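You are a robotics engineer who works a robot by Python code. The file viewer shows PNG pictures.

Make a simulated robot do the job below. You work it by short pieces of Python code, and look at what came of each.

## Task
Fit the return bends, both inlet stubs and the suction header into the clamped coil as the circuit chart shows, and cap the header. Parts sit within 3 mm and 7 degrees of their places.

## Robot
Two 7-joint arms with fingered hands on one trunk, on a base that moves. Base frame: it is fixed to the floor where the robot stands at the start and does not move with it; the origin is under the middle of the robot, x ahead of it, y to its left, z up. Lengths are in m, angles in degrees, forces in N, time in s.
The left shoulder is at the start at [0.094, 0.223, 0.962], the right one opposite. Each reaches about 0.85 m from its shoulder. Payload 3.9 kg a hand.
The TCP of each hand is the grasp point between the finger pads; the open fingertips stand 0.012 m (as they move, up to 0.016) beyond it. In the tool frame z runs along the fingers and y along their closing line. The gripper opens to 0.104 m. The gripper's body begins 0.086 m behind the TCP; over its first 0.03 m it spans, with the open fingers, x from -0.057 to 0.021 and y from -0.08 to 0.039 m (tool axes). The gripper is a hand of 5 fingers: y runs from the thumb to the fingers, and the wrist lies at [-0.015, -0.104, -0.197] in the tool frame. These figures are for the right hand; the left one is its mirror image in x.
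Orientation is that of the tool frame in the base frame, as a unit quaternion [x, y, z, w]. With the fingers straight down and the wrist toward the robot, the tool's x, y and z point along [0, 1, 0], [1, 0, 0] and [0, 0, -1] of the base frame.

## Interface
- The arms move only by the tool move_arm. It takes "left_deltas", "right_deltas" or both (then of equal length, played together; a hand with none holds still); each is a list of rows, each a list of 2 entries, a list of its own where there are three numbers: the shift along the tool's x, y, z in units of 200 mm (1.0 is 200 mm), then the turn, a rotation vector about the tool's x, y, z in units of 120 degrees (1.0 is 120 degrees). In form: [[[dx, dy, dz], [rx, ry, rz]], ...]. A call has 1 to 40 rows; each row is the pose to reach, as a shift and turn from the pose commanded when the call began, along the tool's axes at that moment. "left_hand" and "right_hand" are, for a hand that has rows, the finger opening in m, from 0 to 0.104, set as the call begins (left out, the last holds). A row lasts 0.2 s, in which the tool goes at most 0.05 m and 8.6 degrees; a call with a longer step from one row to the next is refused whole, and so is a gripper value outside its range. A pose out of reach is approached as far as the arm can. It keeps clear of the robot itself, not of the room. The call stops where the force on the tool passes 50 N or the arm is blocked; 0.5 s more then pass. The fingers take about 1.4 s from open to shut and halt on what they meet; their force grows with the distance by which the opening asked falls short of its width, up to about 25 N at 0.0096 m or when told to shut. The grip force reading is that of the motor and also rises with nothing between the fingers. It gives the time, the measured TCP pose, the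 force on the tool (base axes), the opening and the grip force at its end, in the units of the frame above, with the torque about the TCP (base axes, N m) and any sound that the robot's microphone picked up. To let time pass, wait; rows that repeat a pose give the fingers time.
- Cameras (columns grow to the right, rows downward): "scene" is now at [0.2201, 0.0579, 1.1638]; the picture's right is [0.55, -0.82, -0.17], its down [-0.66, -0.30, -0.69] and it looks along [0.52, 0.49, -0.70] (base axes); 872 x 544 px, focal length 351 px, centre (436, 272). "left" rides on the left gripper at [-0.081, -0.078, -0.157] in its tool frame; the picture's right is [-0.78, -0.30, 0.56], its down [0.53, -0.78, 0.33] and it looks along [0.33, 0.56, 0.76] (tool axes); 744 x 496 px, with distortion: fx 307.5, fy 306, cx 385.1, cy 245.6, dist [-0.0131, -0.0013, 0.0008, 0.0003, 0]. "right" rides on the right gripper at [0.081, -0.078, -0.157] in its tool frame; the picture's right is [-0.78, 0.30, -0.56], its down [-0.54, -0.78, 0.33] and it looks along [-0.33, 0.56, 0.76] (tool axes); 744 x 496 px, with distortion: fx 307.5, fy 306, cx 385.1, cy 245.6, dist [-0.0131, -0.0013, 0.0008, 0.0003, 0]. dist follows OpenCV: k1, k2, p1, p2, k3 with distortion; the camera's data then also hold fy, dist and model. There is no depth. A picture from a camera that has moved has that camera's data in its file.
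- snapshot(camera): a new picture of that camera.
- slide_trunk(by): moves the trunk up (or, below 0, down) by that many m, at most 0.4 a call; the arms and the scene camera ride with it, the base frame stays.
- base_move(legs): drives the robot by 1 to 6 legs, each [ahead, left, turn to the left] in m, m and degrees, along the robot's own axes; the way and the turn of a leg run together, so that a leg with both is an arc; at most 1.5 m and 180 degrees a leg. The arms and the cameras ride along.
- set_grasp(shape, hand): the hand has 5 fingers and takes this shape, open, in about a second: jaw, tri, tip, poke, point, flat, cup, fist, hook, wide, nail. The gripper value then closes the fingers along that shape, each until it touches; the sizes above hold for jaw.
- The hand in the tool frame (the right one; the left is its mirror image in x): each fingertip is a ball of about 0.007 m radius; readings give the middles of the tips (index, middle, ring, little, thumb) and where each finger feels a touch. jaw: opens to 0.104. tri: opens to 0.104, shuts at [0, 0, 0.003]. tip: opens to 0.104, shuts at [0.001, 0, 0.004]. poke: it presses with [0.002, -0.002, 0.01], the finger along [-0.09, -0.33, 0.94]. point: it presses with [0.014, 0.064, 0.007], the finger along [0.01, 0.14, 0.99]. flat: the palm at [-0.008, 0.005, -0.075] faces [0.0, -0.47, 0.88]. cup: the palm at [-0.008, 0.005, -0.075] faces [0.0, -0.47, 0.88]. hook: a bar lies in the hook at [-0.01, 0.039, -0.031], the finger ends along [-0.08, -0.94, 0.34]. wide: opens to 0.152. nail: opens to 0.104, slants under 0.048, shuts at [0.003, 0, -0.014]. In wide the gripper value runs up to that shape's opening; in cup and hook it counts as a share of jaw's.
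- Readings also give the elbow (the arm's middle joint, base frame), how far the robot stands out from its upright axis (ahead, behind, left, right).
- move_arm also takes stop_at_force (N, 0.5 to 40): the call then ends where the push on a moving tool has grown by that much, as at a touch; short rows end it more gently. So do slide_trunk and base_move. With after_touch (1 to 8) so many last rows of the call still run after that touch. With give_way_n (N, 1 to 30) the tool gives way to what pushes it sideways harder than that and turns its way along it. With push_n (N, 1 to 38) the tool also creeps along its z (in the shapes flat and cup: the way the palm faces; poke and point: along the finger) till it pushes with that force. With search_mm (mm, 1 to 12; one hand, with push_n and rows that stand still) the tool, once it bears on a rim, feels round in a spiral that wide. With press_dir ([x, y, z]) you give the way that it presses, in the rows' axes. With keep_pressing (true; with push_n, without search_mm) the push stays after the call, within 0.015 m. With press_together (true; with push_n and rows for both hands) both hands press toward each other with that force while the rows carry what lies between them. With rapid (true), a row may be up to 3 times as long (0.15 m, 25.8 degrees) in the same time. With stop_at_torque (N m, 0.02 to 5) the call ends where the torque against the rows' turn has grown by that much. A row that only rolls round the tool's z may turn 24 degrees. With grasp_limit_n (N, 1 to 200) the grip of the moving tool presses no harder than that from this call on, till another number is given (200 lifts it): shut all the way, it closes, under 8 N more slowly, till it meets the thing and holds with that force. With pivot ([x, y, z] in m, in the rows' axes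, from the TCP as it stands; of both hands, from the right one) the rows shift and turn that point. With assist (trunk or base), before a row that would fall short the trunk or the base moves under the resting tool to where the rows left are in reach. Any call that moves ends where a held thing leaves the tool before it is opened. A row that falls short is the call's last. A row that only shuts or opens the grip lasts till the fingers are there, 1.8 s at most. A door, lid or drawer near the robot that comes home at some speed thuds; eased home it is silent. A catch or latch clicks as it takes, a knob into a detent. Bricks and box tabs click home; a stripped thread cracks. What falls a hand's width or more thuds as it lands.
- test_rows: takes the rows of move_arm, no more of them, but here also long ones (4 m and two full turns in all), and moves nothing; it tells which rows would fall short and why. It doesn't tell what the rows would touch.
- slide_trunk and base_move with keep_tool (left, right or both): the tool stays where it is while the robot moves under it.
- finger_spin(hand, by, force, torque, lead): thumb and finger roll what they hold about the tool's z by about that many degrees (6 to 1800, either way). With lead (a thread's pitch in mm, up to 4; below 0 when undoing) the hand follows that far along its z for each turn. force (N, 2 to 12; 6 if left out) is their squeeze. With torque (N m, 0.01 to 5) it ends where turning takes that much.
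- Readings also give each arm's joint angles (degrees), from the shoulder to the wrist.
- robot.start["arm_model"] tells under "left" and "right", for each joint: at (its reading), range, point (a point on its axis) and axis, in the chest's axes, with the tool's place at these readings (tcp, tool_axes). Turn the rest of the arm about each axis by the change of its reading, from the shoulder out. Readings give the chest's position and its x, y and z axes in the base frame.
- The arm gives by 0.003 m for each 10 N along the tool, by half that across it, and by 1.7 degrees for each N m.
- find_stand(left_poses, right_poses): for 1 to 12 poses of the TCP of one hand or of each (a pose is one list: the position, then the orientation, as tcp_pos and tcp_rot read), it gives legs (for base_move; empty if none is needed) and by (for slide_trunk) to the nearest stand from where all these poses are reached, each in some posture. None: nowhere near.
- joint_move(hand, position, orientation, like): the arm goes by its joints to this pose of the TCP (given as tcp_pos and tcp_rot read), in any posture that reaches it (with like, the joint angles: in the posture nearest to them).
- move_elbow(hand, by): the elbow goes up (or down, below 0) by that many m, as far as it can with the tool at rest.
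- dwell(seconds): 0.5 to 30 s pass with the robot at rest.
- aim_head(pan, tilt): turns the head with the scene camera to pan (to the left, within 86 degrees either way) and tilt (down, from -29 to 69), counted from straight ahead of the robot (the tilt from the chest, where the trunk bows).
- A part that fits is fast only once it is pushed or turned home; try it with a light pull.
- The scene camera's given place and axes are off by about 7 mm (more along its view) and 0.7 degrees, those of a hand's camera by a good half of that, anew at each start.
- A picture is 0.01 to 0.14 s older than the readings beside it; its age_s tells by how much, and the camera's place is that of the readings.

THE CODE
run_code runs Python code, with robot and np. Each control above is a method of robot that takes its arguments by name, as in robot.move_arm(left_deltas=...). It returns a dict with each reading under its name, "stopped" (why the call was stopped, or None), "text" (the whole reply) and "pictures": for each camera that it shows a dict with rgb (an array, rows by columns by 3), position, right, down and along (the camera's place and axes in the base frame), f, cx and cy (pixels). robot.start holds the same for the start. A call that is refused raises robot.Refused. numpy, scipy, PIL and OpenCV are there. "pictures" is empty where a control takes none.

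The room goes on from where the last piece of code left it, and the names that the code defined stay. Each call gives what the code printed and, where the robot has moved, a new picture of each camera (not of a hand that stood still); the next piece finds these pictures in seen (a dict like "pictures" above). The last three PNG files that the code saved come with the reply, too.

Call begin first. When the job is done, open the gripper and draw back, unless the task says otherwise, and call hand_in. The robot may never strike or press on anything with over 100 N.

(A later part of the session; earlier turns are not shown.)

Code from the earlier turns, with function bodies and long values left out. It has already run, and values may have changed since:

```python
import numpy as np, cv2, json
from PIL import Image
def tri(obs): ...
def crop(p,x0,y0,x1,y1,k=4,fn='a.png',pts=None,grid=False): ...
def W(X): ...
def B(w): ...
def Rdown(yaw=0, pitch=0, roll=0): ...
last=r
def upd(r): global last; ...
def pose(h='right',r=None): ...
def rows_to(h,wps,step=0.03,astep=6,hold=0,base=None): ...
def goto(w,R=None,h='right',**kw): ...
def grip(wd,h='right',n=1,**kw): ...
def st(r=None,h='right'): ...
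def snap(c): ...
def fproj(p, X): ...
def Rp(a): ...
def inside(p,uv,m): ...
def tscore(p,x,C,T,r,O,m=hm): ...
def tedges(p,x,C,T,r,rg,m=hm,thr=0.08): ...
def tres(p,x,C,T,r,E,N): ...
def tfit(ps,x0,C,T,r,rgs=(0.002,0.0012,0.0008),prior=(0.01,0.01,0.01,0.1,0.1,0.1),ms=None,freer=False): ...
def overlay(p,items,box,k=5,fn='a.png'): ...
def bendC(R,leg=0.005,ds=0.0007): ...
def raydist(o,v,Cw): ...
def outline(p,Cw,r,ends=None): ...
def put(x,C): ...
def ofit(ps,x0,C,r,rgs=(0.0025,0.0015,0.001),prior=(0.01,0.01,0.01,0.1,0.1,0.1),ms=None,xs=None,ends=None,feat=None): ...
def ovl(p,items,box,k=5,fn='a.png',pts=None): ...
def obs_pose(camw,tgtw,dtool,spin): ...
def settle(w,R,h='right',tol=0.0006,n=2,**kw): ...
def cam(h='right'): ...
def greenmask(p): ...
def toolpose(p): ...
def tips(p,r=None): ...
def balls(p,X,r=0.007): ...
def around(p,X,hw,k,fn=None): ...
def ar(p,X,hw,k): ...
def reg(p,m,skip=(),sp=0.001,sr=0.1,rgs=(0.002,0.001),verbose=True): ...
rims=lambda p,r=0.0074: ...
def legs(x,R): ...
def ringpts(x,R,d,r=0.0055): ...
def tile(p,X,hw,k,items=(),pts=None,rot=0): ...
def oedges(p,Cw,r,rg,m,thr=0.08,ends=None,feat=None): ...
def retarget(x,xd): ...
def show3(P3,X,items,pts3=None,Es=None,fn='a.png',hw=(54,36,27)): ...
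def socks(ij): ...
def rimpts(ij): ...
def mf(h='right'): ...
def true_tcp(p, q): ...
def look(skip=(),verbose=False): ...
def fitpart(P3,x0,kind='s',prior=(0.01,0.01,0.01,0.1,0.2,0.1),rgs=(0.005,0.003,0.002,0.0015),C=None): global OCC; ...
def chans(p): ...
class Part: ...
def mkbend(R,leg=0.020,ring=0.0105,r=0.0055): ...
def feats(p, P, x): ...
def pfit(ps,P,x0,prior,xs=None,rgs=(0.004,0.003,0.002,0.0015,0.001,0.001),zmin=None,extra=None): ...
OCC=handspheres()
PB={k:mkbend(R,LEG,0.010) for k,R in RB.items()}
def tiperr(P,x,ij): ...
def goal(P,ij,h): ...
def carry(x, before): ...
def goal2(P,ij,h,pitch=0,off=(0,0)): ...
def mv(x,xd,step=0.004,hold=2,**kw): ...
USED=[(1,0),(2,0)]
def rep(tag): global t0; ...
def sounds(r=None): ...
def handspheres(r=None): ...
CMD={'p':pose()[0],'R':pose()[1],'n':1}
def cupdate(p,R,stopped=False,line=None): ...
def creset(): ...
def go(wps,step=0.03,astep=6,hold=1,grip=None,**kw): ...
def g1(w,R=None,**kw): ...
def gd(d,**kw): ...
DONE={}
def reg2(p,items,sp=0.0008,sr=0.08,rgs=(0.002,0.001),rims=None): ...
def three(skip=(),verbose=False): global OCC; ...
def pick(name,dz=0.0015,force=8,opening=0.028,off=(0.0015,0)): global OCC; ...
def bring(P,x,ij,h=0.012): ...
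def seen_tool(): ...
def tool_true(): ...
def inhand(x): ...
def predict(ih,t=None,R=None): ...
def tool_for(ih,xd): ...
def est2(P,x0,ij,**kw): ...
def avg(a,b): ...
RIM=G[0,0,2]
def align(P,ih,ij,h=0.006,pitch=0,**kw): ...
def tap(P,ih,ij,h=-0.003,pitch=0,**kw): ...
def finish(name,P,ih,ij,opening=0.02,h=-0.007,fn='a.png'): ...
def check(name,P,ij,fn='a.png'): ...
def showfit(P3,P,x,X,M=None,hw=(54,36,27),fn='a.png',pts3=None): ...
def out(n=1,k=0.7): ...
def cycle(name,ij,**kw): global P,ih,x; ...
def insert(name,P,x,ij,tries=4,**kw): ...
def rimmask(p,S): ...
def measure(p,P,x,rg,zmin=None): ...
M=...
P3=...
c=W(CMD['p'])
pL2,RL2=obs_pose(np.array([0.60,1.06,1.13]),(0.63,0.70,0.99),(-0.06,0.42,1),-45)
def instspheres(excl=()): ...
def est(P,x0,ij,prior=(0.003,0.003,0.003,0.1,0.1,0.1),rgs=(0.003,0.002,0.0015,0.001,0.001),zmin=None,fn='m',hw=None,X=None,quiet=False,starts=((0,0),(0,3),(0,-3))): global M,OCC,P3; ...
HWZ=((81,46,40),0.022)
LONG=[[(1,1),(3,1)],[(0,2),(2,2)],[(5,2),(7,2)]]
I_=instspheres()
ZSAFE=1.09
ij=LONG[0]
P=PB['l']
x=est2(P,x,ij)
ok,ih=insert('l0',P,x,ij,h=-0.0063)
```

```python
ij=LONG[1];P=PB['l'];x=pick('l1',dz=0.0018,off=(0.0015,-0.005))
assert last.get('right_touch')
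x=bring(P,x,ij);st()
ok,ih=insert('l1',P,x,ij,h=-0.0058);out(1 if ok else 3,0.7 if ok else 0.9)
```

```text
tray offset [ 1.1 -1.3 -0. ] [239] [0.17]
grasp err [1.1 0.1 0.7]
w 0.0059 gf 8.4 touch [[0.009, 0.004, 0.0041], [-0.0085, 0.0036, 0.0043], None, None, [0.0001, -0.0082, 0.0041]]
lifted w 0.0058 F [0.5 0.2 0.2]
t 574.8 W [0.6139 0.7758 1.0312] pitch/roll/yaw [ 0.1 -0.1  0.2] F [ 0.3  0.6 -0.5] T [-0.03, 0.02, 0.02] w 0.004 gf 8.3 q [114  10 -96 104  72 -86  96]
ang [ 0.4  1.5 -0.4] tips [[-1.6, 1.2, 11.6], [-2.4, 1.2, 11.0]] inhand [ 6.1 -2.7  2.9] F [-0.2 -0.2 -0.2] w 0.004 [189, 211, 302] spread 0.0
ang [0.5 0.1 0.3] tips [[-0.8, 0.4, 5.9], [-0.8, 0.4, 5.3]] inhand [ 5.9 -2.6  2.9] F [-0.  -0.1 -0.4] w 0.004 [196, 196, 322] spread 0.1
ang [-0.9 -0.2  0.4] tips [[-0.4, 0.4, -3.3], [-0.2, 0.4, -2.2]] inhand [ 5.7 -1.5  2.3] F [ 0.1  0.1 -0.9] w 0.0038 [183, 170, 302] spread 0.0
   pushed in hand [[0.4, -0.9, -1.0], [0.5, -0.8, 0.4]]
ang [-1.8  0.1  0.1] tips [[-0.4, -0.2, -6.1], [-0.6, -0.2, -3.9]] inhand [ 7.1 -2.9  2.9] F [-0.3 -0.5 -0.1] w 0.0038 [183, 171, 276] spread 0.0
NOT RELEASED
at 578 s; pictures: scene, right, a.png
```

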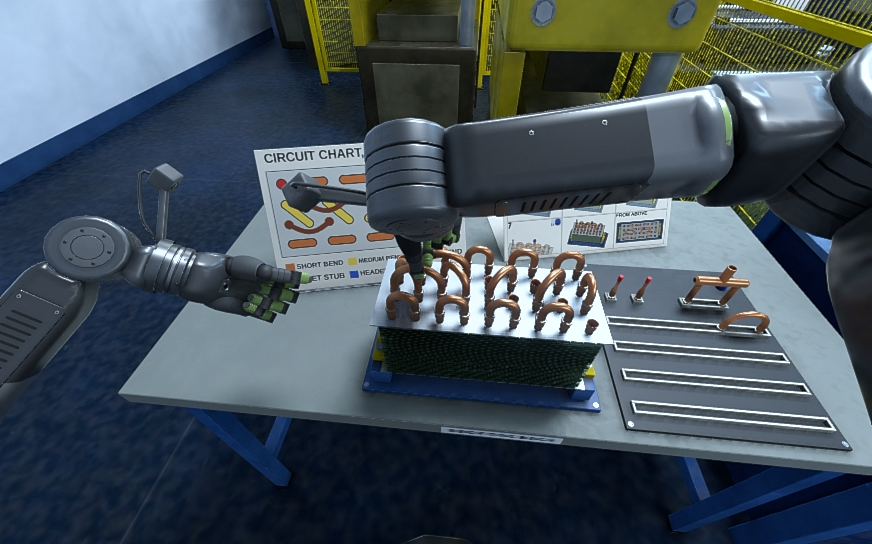

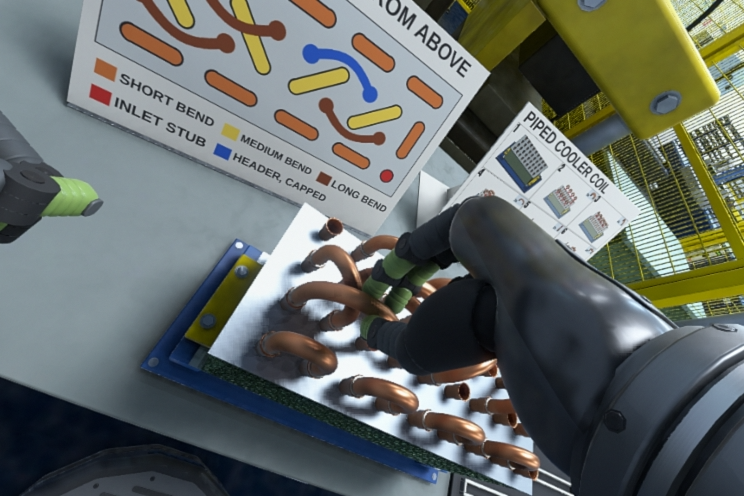

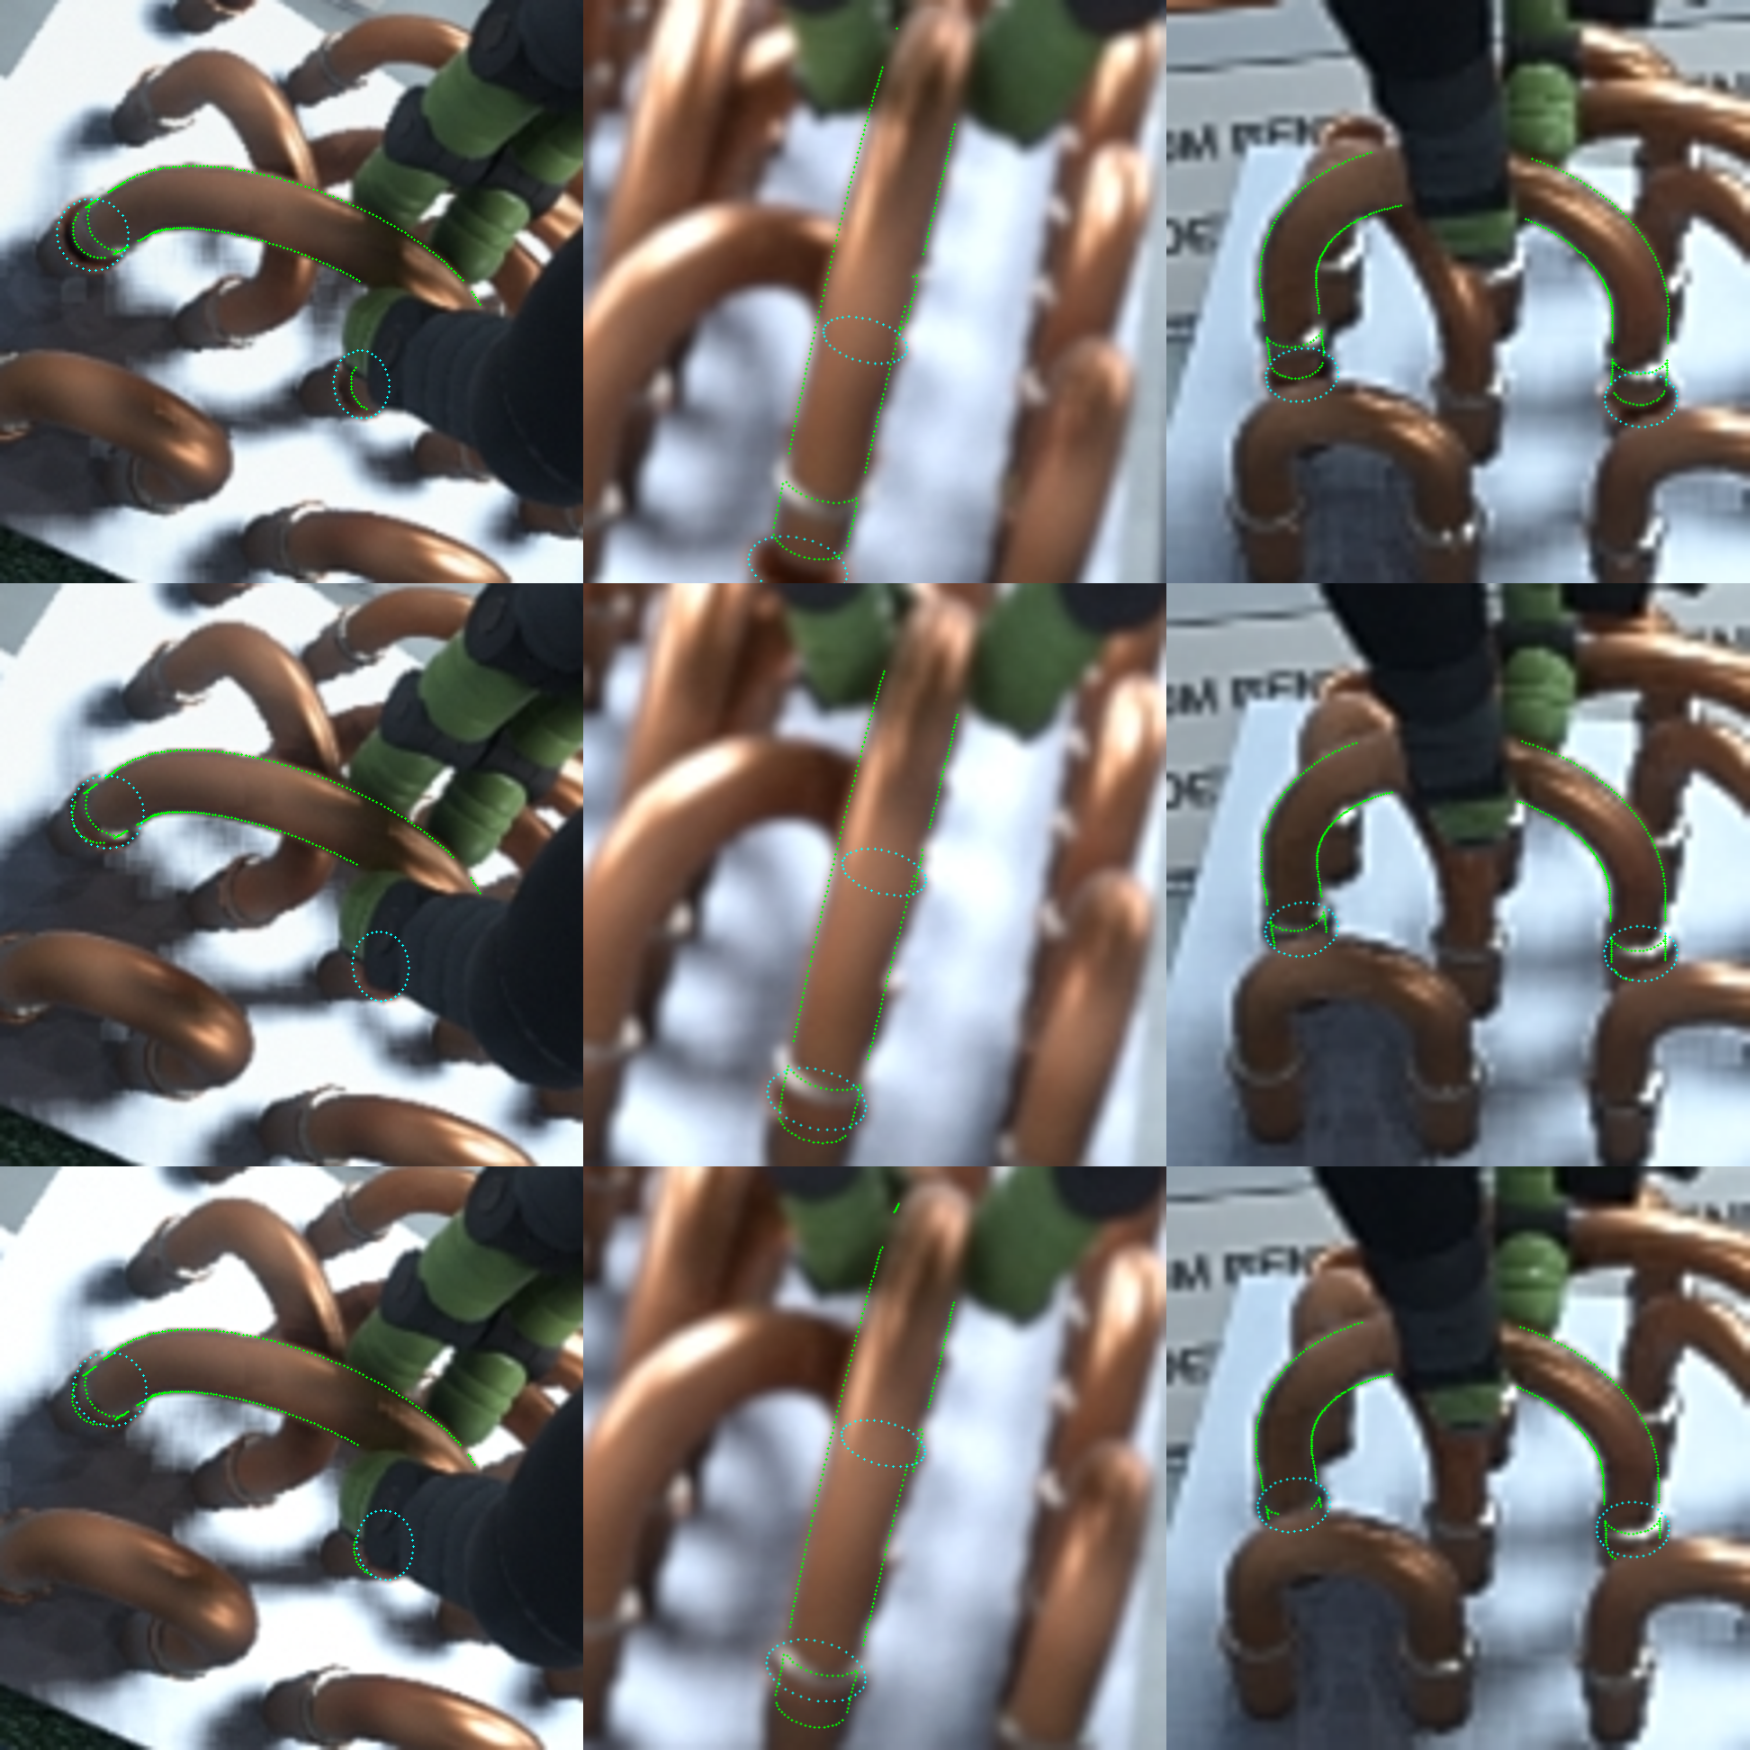

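```python
gd((0,0,-0.0015),step=0.001,hold=1,stop_at_force=2.5)
x=est2(P,predict(ih),ij,zmin=RIM+0.001)
grip(0.018,n=2);gd((0,0,0.04),step=0.01,hold=2);check('l1',P,ij);out()
```

```text
ang [-1.4 -0.5  0.4] tips [[-0.1, -0.4, -8.4], [0.1, -0.4, -6.7]] inhand [ 5.  -2.1  2.1] F [-0.1 -1.2 -0.1] w 0.0038 [177, 166, 244] spread 0.0
ang [-0.7  0.1  0.3] tips [[-0.4, 0.3, -8.0], [-0.3, 0.3, -7.1]] inhand [ 7.9 -2.7 42.9] F [-0.6  0.1  0.2] w 0.0196 [241, 212, 286] spread 0.0
l1 SEATED
at 582 s; pictures: scene, right, a.png
```

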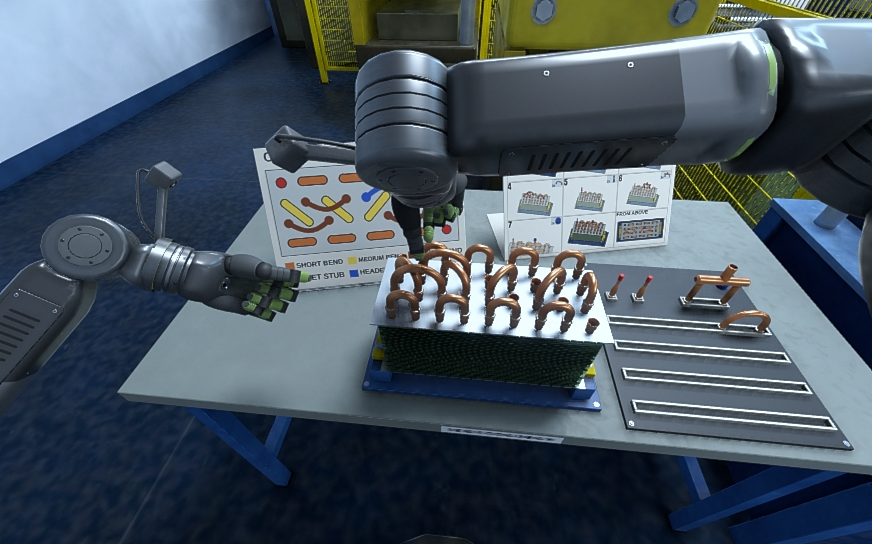

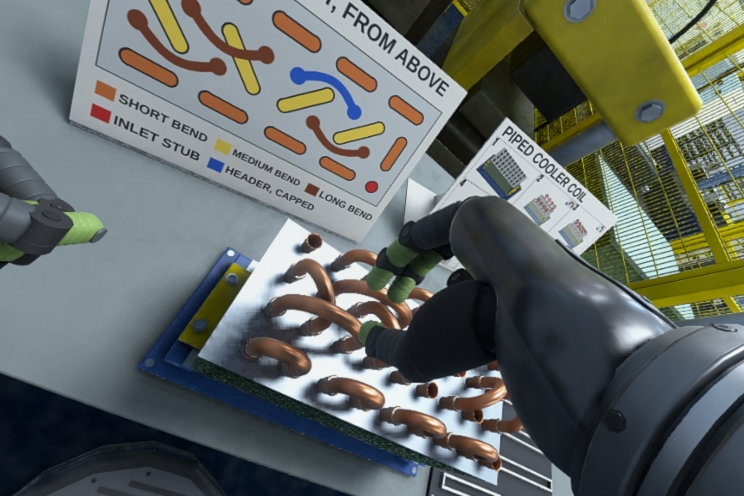

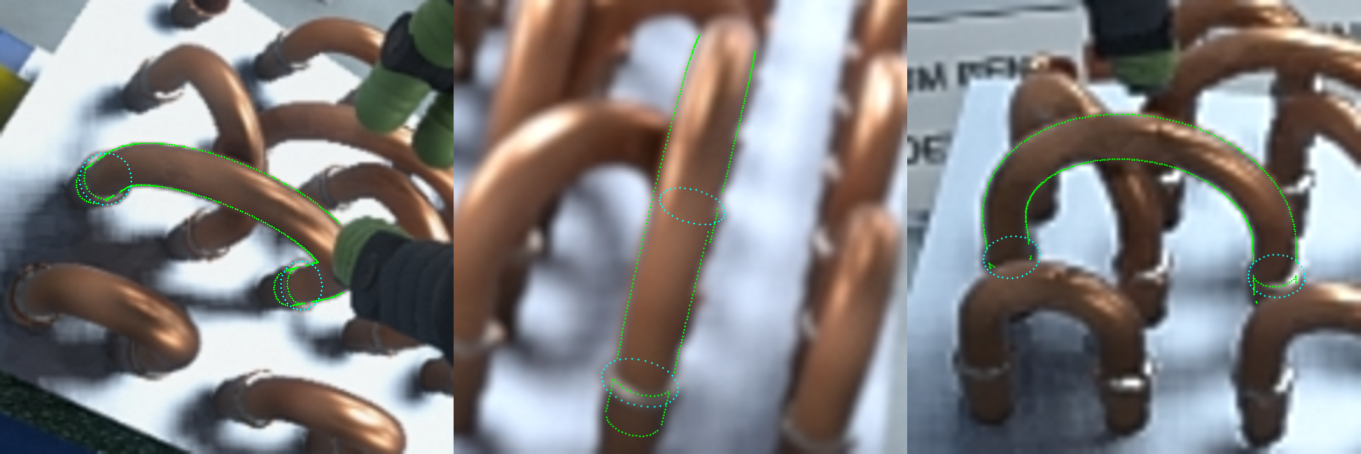

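```python
c=W(CMD['p']);go([(np.r_[c[:2],ZSAFE],CMD['R']),(np.array([0.64,0.60,ZSAFE]),Rdown(0))],step=0.04,astep=8)
r=upd(robot.base_move(legs=[[0,-0.06,0]],keep_tool='left'));print(r['stopped'],r['robot x, y, heading']);st();st(h='left');creset()
ij=LONG[2];P=PB['l'];x=pick('l2',dz=0.0018,off=(0.0015,0.005))
assert last.get('right_touch')
x=bring(P,x,ij);st()
ok,ih=insert('l2',P,x,ij,h=-0.0063,opening=0.018);out(1 if ok else 3,0.7 if ok else 0.9)
```

```text
None [0.0706, 0.6716, 8.8]
t 585.8 W [0.6404 0.5392 1.0932] pitch/roll/yaw [-0.2  0.1 -0.2] F [-0.1  0.2 -1.1] T [0.0, -0.02, 0.0] w 0.0196 gf 0.0 q [119  40 -92 113  78 -85  75]
t 585.8 W [0.5555 0.9215 1.0016] pitch/roll/yaw [-81.8 -39.4  71.4] F [1.2 0.7 0. ] T [0.0, 0.0, 0.04] w 0.0001 gf 0.2 q [ 14  63   2 106 116 -80  72]
tray offset [ 0.4  0.3 -0. ] [232] [0.16]
grasp err [0.4 0.1 0.8]
w 0.0068 gf 8.2 touch [[0.0079, 0.0055, 0.0047], [-0.0081, 0.006, 0.0036], None, None, [-0.0002, -0.0062, 0.0042]]
lifted w 0.0062 F [ 1.1 -0.2 -0.2]
t 604.7 W [0.6104 0.6108 1.034 ] pitch/roll/yaw [-0.1  0.1  0.5] F [ 0.3  0.4 -0.6] T [0.03, 0.01, 0.03] w 0.0073 gf 8.3 q [111  29 -93 118  69 -87  90]
ang [ 0.9  1.3 -3.1] tips [[-1.4, -1.3, 13.6], [-5.5, -1.2, 12.6]] inhand [-6.9 -0.1  3.9] F [-0.1 -0.1 -0.4] w 0.0073 [147, 135, 299] spread 0.1
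ang [-3.3 -1.  -1.4] tips [[0.2, -2.3, 4.4], [-1.8, -2.1, 8.4]] inhand [-6.2 -1.3  3.7] F [ 0.  -0.  -0.1] w 0.0066 [167, 105, 307] spread 0.1
ang [-0.3 -0.9  0.1] tips [[-1.1, 0.1, 6.3], [-1.2, 0.1, 6.7]] inhand [-5.2 -1.6  2.5] F [ 0.1  0.1 -0.3] w 0.0065 [172, 163, 309] spread 2.5
ang [-0.3 -1.3  0.1] tips [[0.0, -0.9, -3.1], [-0.1, -0.9, -2.7]] inhand [-3.9 -1.7  2.4] F [ 0.8 -0.4 -0.7] w 0.0074 [164, 142, 283] spread 1.0
   pushed in hand [[1.2, -0.2, -0.1], [1.2, -0.2, 0.4]]
ang [-0.4  1.1 -0.5] tips [[-1.3, -0.4, -6.4], [-2.1, -0.4, -5.9]] inhand [-5.2 -3.5  1.8] F [-0.3  0.6  0.6] w 0.0074 [162, 99, 260] spread 0.2
ang [ 0.2 -0.  -0.2] tips [[0.3, -0.3, -7.2], [-0.2, -0.3, -7.4]] inhand [-6.9 -2.7 41.1] F [ 0.4 -0.   0.2] w 0.0173 [171, 104, 295] spread 2.0
l2 SEATED
at 613 s; pictures: scene, right, a.png
```

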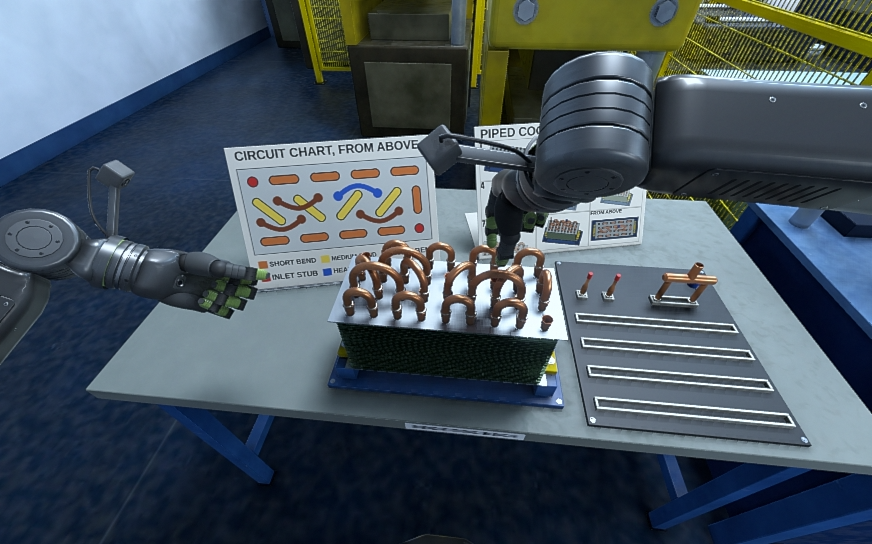

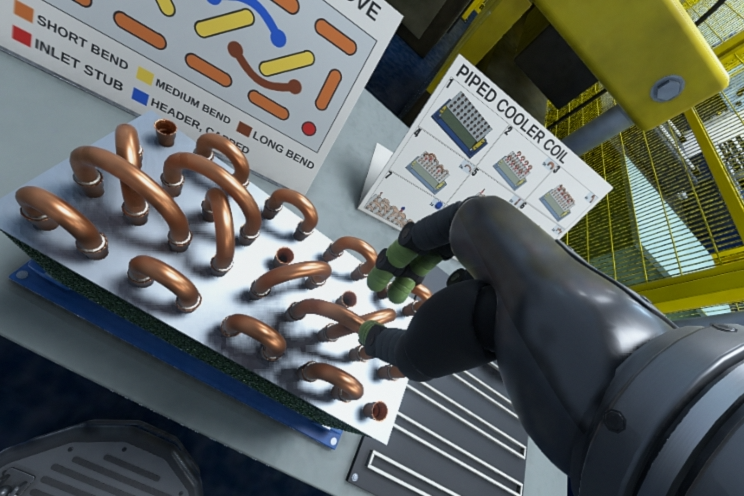

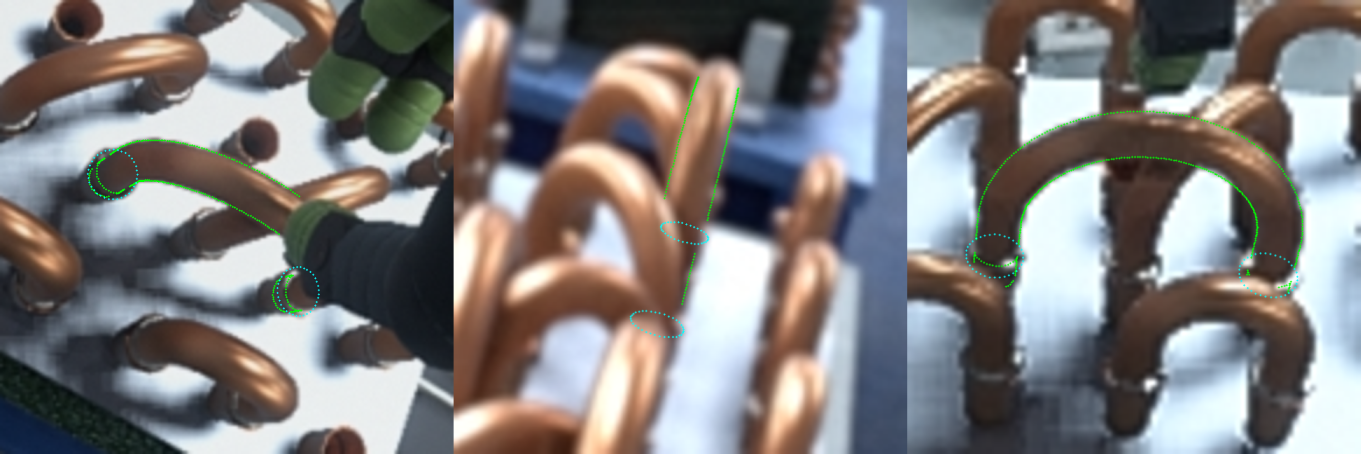

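```python
c=W(CMD['p']);go([(np.r_[c[:2],ZSAFE],CMD['R']),(np.array([0.63,0.42,ZSAFE]),Rdown(0)),(np.array([0.68,0.28,0.93]),Rdown(0))],step=0.04,astep=8,grip=0.06)
SV=[]
for w,y,pi in[((0.74,0.27,0.86),0,10),((0.72,0.29,0.83),0,35),((0.72,0.13,0.84),0,35),((0.74,0.10,0.90),0,10),((0.78,0.08,0.93),20,10)]:
    R=Rdown(y,pi);print(robot.test_rows(right_deltas=rows_to('right',[(np.array(w),R)],0.03,6))['text'][:60])
    g1(w,R,hold=3,stop_at_force=8);st();SV.append(cam())
Image.fromarray(np.vstack([np.hstack([crop(SV[0],100,40,500,340,2,None),crop(SV[1],100,100,500,400,2,None)]),np.hstack([crop(SV[2],100,100,500,400,2,None),crop(SV[3],100,60,500,360,2,None)])])).save('a.png')
```

```text
every row is in reach
right fingertips at the last pose, as 
t 620.7 W [0.7401 0.2709 0.861 ] pitch/roll/yaw [10.2 -0.   0.3] F [ 0.6 -0.5  0.5] T [0.0, 0.03, -0.01] w 0.058 gf 0.1 q [ 86  68 -99  96  49 -36  51]
every row is in reach
right fingertips at the last pose, as 
t 623.3 W [0.7193 0.291  0.8319] pitch/roll/yaw [35.1  0.3 -0.2] F [-0.9  0.2 -0.5] T [-0.04, -0.01, 0.04] w 0.058 gf 0.0 q [ 56  72 -85 105 -25 -36 110]
every row is in reach
right fingertips at the last pose, as 
t 630.5 W [0.7212 0.1296 0.8388] pitch/roll/yaw [35.1  0.3 -0.2] F [ 0.6 -0.2  0.6] T [0.01, -0.02, -0.01] w 0.058 gf 0.0 q [ 47  80 -72  84 -70 -12 157]
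every row is in reach
right fingertips at the last pose, as 
t 636.8 W [0.7408 0.1013 0.8999] pitch/roll/yaw [10.  -0.   0.2] F [-0.5  0.7 -0.6] T [0.0, 0.01, 0.01] w 0.058 gf 0.1 q [ 80  74 -85  71  93 -35  -5]
every row is in reach
right fingertips at the last pose, as 
t 639.7 W [0.7813 0.0799 0.9291] pitch/roll/yaw [10.2  0.1 19.8] F [-0.2  0.1  0.2] T [0.03, 0.01, 0.01] w 0.058 gf 0.1 q [ 84  58 -76  33 120 -57 -56]
at 640 s; pictures: scene, right, a.png
```

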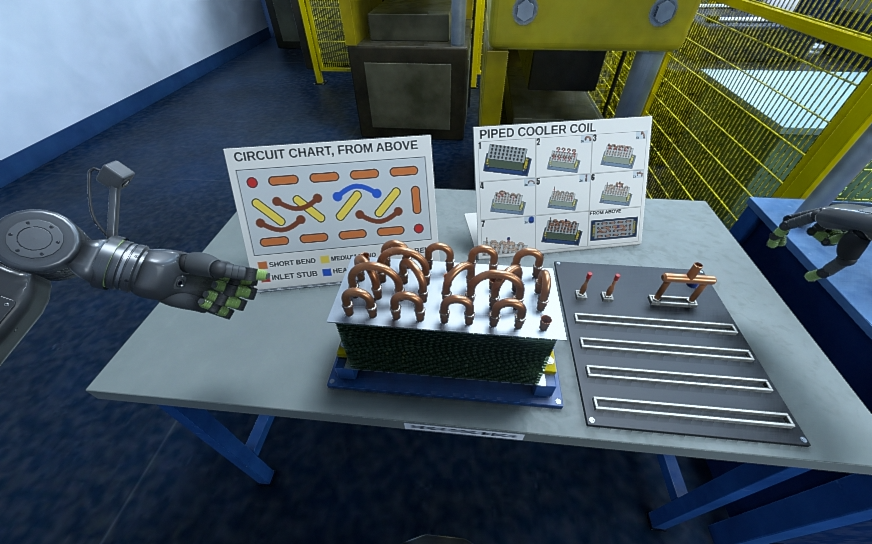

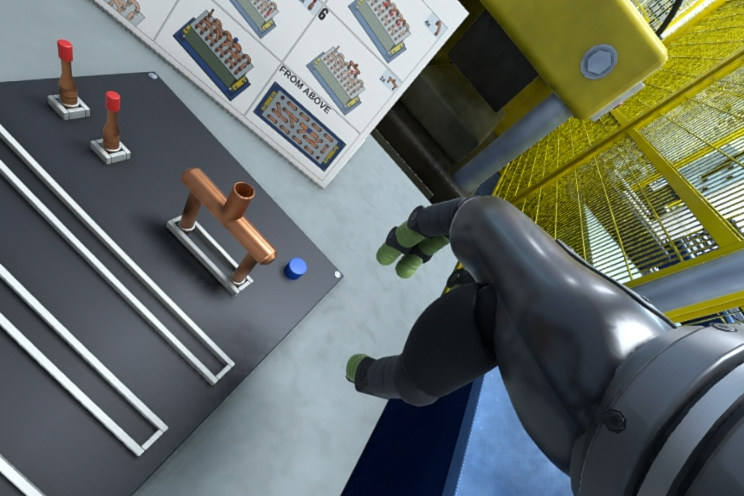

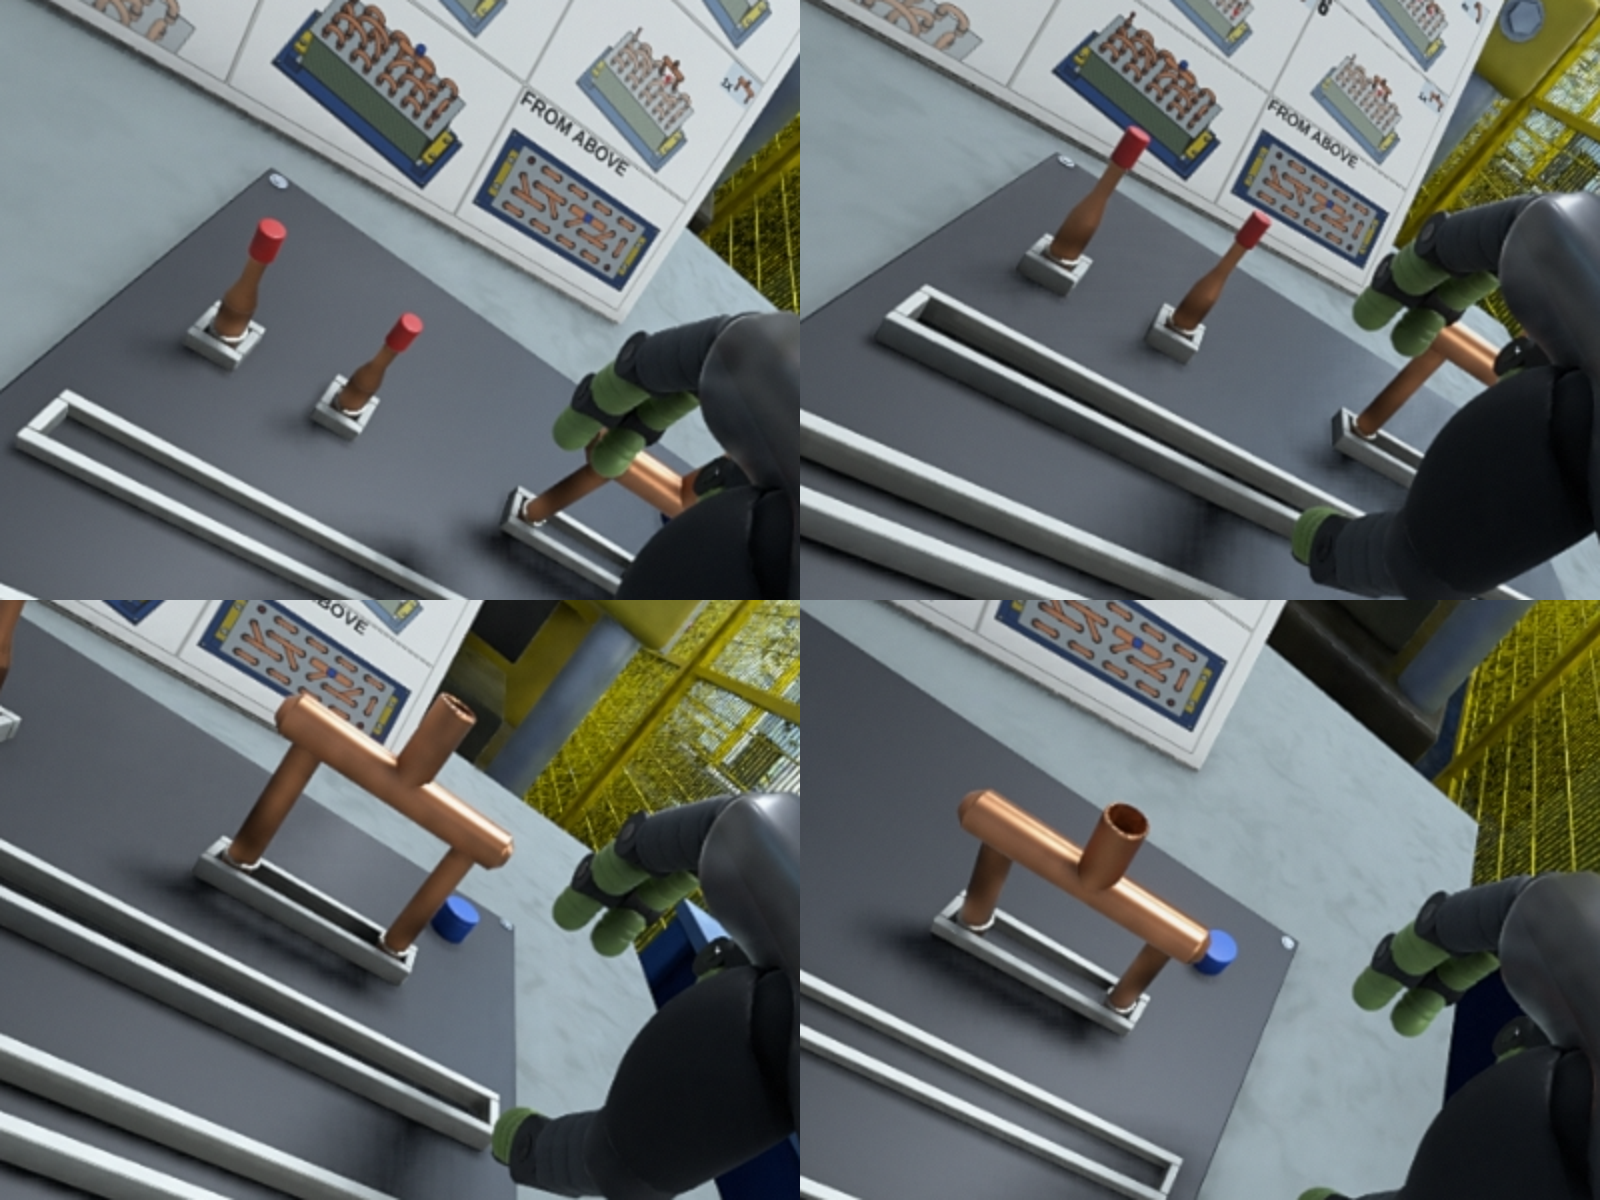

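```python
def vortho(p,u,v0,v1,z0,z1,res=0.0002,tick=0.01):
    vs=np.arange(v1,v0,-res);zs=np.arange(z1,z0,-res)
    Gd=np.stack([u+0*zs[:,None]*vs,vs+0*zs[:,None],zs[:,None]+0*vs],-1);uv=fproj(p,B(Gd)).astype(np.float32)
    o=cv2.remap(p['rgb'],uv[...,0],uv[...,1],cv2.INTER_CUBIC)
    for z in np.arange(np.ceil(z0/tick)*tick,z1,tick):
        y=int((z1-z)/res);cv2.line(o,(0,y),(12,y),(0,255,0),1);cv2.putText(o,'%.0f'%(z*1000),(14,y+4),0,0.4,(0,255,0),1)
        for v in np.arange(np.ceil(v0/tick)*tick,v1,tick): cv2.circle(o,(int((v1-v)/res),y),1,(0,255,0),-1)
    for v in np.arange(np.ceil(v0/tick)*tick,v1,tick):
        xx=int((v1-v)/res);cv2.putText(o,'%.0f'%(v*1000),(xx-12,o.shape[0]-4),0,0.4,(0,255,0),1)
    return o
a=np.hstack([vortho(SV[1],0.796,0.33,0.41,0.765,0.845),vortho(SV[0],0.796,0.33,0.41,0.765,0.845),vortho(SV[4],0.796,0.33,0.41,0.765,0.845)])
Image.fromarray(a).save('a.png')
a=np.hstack([vortho(SV[k],0.796,0.15,0.27,0.765,0.875) for k in(2,3,4)])
Image.fromarray(a).save('b.png')
for nm,obs in dict(stubA=[(SV[0],(234.5,155.5)),(SV[1],(268.5,166)),(SV[4],(65,43))],stubB=[(SV[0],(304.5,201)),(SV[1],(330,208.5)),(SV[4],(113.5,95))],hdr=[(SV[2],(329,153.5)),(SV[3],(264,170)),(SV[4],(244,191))],cap=[(SV[2],(330,254)),(SV[3],(309,232)),(SV[4],(297,265))]).items():
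    X,e=tri(obs);print(nm,W(X),e)
```

```text
stubA [0.7988 0.3971 0.8394] [array([-0.1, -1.4]), array([0.4, 1.2]), array([-0.6, -0.1])]
stubB [0.7999 0.3424 0.8391] [array([-0.3, -0.1]), array([0.2, 0.3]), array([ 0.1, -0.2])]
hdr [0.7992 0.2067 0.8808] [array([0.7, 0.8]), array([-0.8, -0.1]), array([ 0.2, -0.6])]
cap [0.857  0.1451 0.7841] [array([0.4, 0.3]), array([-0.7, -0.2]), array([0.2, 0. ])]
at 640 s; pictures: a.png, b.png
```

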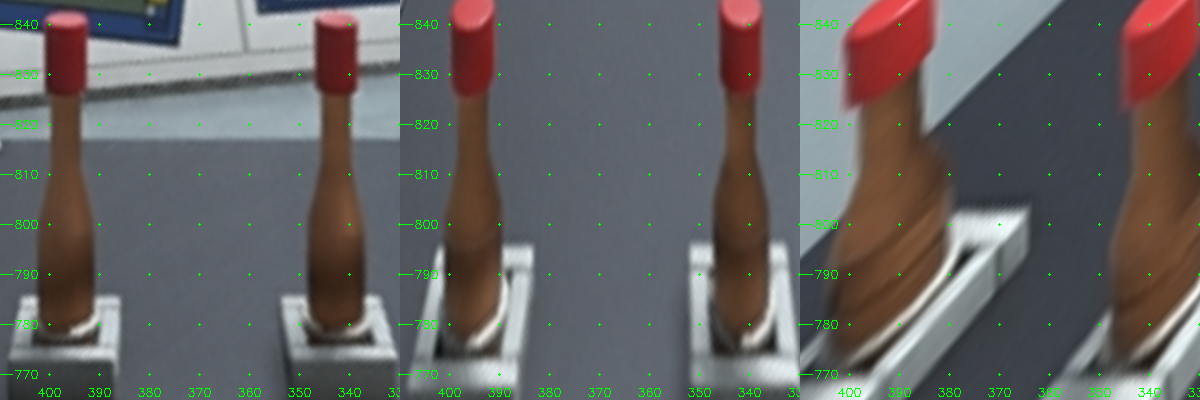

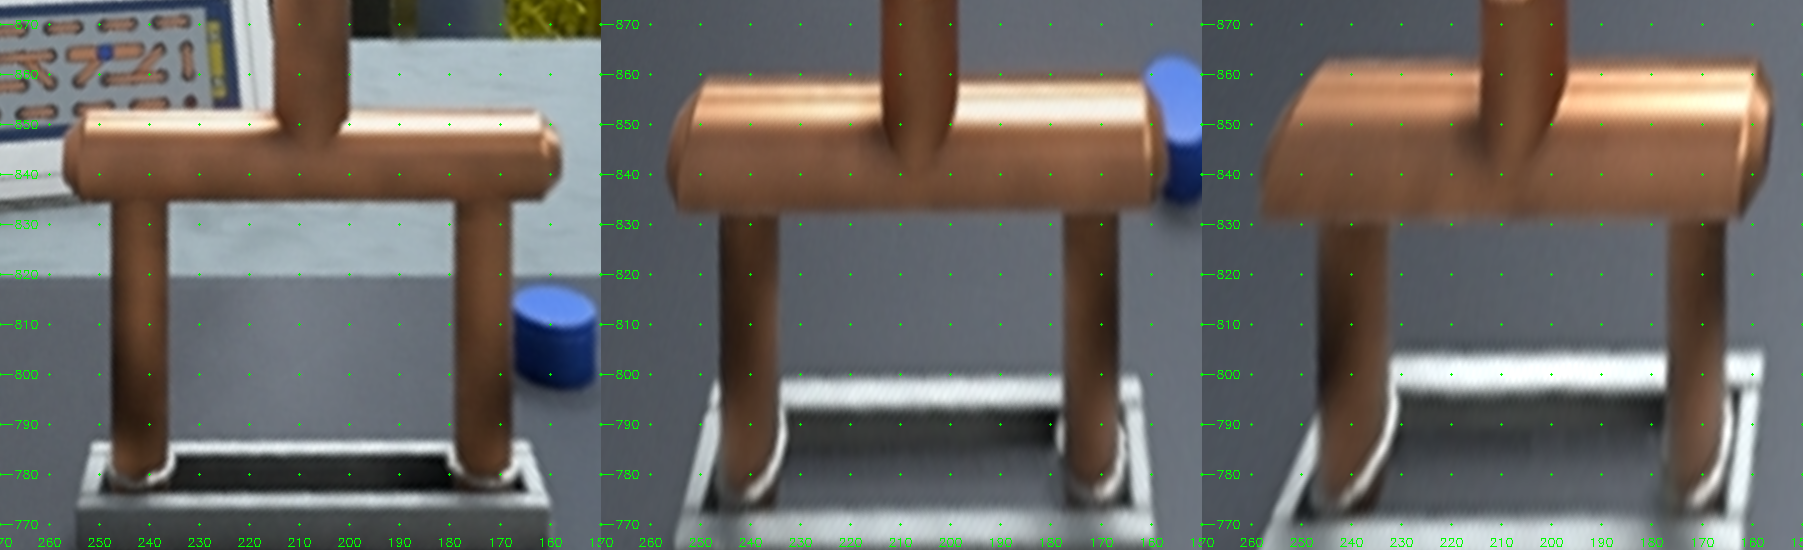

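```python
import inspect
for c_ in('right','scene','left'):
    p_=snap(c_);Image.fromarray(p_['rgb']).resize((p_['rgb'].shape[1]*2,p_['rgb'].shape[0]*2),Image.LANCZOS).save(c_+'.png')
st()
```

```text
t 639.7 W [0.7813 0.0799 0.9291] pitch/roll/yaw [10.2  0.1 19.8] F [-0.2  0.1  0.2] T [0.03, 0.01, 0.01] w 0.058 gf 0.1 q [ 84  58 -76  33 120 -57 -56]
at 640 s; pictures: right.png, scene.png, left.png
```

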